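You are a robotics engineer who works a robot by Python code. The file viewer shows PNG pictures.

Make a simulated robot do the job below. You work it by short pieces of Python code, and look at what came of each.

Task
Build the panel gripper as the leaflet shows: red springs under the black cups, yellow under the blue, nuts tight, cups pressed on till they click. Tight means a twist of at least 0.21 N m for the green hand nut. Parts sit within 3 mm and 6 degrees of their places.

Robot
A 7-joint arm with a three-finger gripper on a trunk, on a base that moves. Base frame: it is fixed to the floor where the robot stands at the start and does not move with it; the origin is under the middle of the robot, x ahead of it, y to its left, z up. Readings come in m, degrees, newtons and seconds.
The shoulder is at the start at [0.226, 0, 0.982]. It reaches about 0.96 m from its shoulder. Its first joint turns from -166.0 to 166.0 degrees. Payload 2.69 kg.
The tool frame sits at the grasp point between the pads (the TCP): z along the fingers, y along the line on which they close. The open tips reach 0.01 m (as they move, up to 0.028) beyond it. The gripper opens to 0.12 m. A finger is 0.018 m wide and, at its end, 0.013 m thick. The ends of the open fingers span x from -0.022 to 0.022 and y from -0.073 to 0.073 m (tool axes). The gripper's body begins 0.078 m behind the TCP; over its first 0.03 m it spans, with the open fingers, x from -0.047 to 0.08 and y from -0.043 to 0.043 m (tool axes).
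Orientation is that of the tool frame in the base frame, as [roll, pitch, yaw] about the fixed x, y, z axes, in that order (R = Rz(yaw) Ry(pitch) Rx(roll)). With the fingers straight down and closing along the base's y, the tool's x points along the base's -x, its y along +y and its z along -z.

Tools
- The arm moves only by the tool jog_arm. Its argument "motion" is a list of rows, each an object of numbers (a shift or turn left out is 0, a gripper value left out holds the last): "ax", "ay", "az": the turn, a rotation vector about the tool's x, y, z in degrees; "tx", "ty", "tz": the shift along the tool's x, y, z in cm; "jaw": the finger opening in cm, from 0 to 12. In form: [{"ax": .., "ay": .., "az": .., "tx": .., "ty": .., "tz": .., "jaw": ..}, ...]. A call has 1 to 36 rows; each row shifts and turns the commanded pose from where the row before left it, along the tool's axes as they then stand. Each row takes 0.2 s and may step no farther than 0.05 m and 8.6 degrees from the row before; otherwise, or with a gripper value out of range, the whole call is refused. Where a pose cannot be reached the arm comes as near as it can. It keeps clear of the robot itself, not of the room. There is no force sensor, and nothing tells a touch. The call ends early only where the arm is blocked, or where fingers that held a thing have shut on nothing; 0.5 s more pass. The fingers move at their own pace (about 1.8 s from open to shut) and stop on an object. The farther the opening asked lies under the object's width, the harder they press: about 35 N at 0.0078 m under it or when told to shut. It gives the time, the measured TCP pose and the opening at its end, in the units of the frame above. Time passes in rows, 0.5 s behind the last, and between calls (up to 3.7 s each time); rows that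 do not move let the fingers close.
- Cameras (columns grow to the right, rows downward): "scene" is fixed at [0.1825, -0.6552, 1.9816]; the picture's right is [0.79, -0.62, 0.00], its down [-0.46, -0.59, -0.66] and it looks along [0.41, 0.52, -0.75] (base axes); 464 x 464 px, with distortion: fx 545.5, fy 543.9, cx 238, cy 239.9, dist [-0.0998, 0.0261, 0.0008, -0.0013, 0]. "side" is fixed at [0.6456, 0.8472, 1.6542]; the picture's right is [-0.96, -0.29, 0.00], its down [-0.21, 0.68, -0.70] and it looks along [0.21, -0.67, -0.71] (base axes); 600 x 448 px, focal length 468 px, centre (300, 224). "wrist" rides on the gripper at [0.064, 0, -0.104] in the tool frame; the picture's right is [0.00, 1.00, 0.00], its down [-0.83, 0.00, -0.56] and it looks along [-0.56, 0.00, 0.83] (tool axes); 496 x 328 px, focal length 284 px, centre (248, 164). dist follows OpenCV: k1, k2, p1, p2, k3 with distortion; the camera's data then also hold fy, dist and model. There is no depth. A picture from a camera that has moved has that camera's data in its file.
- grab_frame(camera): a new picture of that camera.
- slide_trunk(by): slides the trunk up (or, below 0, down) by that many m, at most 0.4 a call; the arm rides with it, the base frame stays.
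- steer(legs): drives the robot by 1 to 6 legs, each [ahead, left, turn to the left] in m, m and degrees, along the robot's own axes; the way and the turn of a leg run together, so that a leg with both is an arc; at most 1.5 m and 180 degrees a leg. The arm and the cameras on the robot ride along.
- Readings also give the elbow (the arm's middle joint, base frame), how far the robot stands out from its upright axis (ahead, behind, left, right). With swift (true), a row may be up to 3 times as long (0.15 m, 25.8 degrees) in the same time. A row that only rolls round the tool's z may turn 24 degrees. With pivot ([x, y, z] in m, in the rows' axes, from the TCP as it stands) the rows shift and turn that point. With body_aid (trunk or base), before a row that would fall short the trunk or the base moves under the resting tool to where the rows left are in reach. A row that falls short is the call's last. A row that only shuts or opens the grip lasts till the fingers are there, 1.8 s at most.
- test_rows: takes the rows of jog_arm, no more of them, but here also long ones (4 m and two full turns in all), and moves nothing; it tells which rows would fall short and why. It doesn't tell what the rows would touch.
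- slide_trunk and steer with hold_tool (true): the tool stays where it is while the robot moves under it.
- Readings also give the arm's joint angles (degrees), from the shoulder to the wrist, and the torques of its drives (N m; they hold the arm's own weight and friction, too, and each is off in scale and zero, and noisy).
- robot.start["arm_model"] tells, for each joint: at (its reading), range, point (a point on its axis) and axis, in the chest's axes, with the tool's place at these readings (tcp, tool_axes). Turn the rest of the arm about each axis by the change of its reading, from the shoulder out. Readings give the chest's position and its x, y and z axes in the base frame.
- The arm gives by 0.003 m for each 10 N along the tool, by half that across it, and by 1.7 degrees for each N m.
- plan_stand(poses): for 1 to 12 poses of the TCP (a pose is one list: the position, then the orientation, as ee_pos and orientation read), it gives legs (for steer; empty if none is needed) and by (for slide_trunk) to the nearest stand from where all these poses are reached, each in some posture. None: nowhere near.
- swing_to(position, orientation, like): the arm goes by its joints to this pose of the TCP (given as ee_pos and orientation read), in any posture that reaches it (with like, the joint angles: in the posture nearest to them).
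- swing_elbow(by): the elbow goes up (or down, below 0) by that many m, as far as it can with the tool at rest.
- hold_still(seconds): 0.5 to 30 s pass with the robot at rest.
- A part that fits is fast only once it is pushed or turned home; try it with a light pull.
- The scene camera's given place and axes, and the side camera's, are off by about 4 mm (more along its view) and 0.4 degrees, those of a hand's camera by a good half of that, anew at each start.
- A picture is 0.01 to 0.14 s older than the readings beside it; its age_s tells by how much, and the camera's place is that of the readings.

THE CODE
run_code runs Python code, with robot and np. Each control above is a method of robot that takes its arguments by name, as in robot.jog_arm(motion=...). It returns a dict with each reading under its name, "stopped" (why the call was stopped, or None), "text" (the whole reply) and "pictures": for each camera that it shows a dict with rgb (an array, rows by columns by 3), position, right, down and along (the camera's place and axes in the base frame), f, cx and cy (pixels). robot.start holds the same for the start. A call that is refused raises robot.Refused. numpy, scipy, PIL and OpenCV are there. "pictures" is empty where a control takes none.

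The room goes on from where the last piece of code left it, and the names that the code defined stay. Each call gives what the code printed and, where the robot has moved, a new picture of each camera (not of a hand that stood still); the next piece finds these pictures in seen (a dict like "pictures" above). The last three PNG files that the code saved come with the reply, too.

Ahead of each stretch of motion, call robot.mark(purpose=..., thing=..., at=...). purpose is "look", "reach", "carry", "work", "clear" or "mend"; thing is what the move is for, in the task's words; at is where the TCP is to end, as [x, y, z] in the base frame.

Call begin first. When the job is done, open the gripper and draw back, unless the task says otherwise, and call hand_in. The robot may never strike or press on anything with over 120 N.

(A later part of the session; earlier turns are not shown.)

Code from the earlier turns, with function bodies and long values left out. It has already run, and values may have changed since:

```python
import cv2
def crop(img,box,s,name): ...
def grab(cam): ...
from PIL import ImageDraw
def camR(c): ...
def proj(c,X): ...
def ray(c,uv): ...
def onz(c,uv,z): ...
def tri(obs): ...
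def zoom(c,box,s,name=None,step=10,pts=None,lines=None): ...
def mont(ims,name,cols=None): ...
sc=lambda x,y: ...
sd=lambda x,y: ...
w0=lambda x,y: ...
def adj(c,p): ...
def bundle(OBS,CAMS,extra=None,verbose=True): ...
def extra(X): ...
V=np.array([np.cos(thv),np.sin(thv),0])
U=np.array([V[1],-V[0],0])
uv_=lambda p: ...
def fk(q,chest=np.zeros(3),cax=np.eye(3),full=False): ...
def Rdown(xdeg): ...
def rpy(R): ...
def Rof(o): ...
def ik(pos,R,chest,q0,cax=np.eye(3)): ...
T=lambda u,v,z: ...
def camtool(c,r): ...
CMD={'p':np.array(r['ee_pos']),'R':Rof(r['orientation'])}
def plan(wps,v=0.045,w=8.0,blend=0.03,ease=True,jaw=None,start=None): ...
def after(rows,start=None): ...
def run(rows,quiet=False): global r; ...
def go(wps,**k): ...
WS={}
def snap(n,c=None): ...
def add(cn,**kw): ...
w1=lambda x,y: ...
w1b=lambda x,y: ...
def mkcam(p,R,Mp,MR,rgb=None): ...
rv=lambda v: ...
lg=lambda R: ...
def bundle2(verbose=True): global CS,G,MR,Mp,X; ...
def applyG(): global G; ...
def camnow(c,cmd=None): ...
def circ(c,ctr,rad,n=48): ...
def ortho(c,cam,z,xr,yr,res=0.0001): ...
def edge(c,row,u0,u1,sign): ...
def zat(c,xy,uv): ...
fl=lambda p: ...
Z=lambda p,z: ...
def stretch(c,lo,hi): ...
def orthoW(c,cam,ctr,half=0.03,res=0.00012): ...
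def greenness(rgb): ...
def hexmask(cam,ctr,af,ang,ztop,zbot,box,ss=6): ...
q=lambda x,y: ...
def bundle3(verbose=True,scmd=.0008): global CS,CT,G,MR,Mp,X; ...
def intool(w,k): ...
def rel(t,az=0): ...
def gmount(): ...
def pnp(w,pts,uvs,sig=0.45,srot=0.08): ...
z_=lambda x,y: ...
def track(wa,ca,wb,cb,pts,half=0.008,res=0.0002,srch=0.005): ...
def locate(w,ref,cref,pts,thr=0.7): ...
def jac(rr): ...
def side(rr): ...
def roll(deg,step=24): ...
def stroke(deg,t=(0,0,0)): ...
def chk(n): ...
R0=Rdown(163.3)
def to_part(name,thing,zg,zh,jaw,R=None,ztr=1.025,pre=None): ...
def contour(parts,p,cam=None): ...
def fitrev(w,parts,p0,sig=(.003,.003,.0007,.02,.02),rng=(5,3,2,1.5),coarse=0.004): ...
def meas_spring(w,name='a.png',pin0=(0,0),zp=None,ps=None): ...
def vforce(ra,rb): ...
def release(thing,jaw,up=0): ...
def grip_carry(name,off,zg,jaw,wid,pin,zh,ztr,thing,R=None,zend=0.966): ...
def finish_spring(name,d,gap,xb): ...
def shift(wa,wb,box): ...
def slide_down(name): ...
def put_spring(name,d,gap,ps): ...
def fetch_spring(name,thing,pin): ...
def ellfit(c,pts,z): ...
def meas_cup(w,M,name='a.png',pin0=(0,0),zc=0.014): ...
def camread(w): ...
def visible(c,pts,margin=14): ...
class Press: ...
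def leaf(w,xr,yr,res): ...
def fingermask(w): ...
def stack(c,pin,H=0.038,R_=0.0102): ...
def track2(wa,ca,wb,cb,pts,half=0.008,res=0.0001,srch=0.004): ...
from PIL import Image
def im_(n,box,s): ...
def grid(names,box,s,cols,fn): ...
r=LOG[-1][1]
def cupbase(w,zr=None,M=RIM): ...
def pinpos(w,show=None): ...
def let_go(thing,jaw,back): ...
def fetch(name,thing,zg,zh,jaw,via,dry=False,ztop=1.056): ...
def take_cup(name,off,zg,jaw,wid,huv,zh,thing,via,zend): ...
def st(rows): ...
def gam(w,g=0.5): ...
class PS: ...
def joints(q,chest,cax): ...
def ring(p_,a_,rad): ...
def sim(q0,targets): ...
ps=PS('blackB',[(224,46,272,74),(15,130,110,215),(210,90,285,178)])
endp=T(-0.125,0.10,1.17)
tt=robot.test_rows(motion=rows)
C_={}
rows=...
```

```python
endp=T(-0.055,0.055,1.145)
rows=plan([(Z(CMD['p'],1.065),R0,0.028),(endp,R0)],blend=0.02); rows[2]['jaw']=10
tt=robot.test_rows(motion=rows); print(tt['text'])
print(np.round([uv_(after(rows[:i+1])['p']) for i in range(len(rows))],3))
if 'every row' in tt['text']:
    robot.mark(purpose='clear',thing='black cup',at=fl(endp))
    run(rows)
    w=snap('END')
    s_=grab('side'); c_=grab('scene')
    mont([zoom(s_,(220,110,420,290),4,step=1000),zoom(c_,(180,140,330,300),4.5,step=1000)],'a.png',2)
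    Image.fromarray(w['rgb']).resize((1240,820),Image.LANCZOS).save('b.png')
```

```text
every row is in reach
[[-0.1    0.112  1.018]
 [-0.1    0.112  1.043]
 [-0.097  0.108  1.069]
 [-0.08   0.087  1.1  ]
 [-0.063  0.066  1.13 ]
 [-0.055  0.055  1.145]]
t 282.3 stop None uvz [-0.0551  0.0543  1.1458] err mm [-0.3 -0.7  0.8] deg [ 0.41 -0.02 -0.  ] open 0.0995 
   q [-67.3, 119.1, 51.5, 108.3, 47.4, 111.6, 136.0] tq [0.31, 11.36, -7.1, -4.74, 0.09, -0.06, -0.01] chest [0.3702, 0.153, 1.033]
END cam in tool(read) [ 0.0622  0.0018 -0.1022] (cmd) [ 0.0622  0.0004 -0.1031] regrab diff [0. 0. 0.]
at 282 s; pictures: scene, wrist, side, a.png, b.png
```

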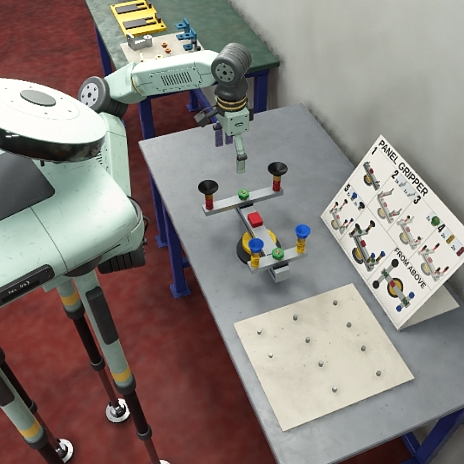

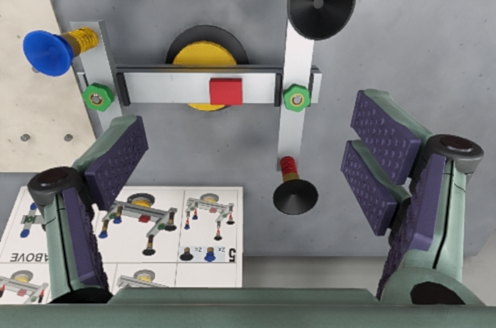

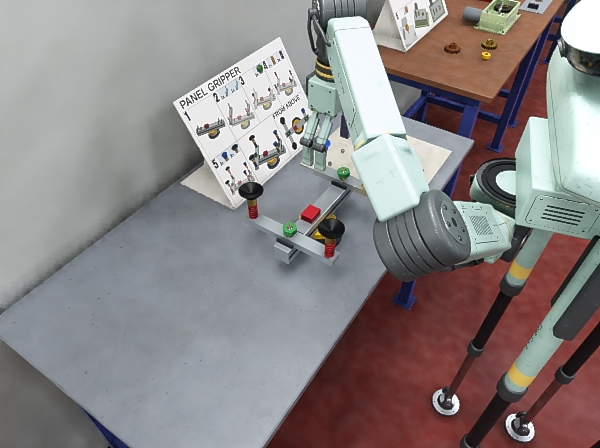

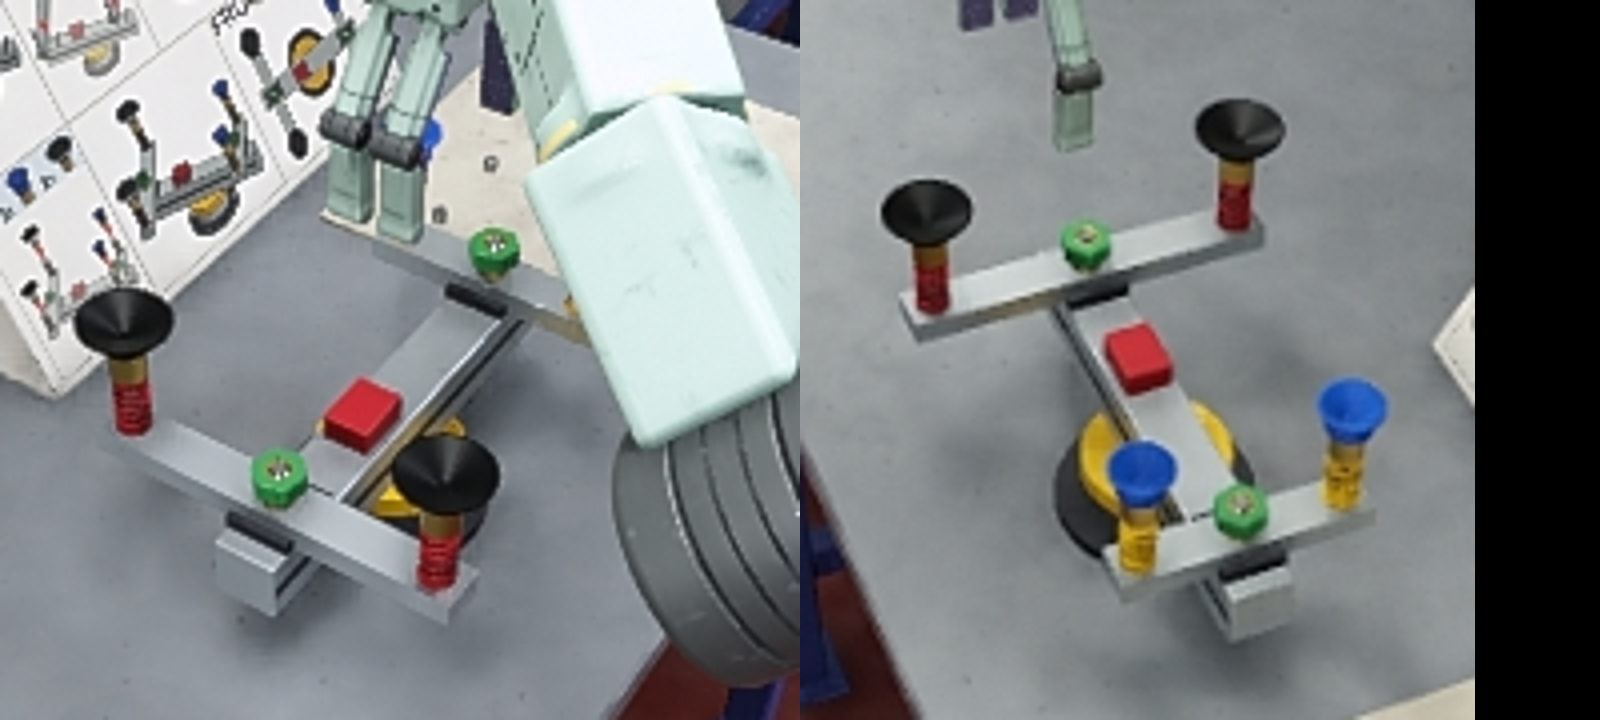

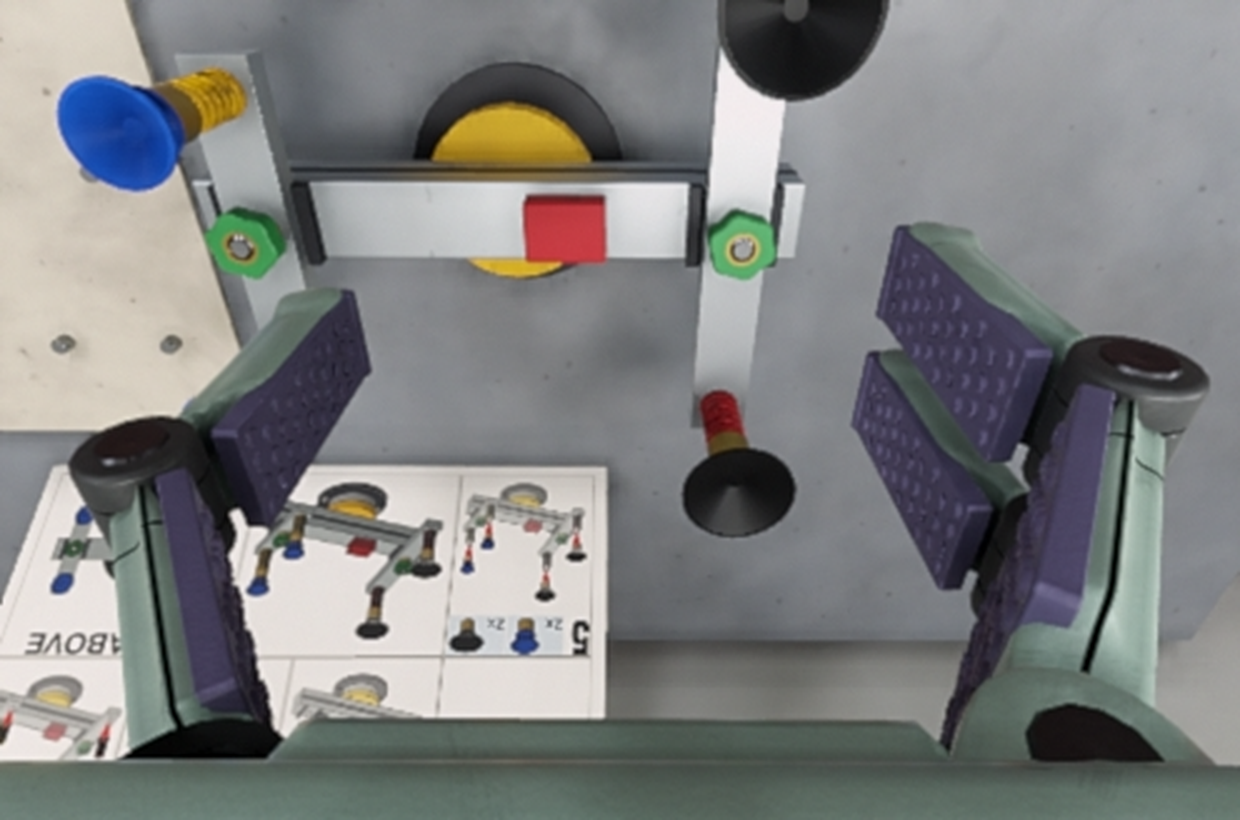

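```python
def top(n,u,v,z=0.946,half=0.026,res=0.00018):
    w=WS[n]; cam=camread(w)
    g=np.arange(-half,half,res); UU,VV=np.meshgrid(g,g,indexing='ij')
    Pp=T(u,v,z)+UU[...,None]*U+VV[...,None]*V
    px=proj(cam,Pp.reshape(-1,3)).reshape(len(g),len(g),2).astype(np.float32)
    im=Image.fromarray(cv2.remap(w['rgb'],px[...,0],px[...,1],cv2.INTER_CUBIC)); ImageDraw.Draw(im).text((3,3),n,fill=(255,0,0)); return im
ims=[top(n,0,-0.1175) for n in ['W46','D_yelB','P_bA310','END']]+[top(n,0,0.1133) for n in ['I_redB','D_redB','P_blackB4','END']]
mont(ims,'a.png',4)
```

```text
at 282 s; pictures: a.png
```

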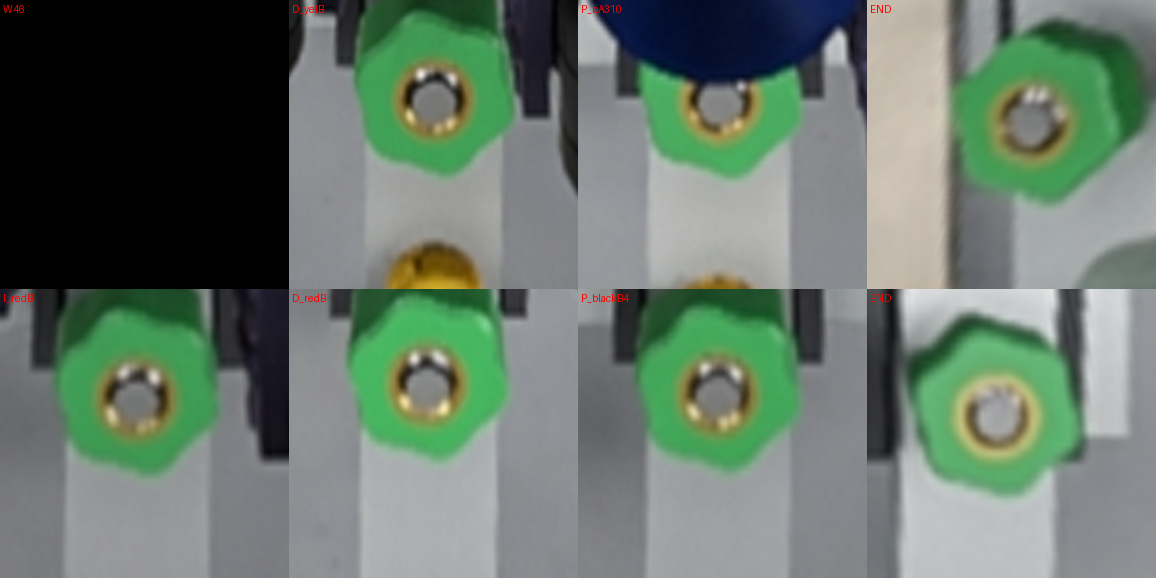

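Request:
hand_in()

```text
Handed in.
```

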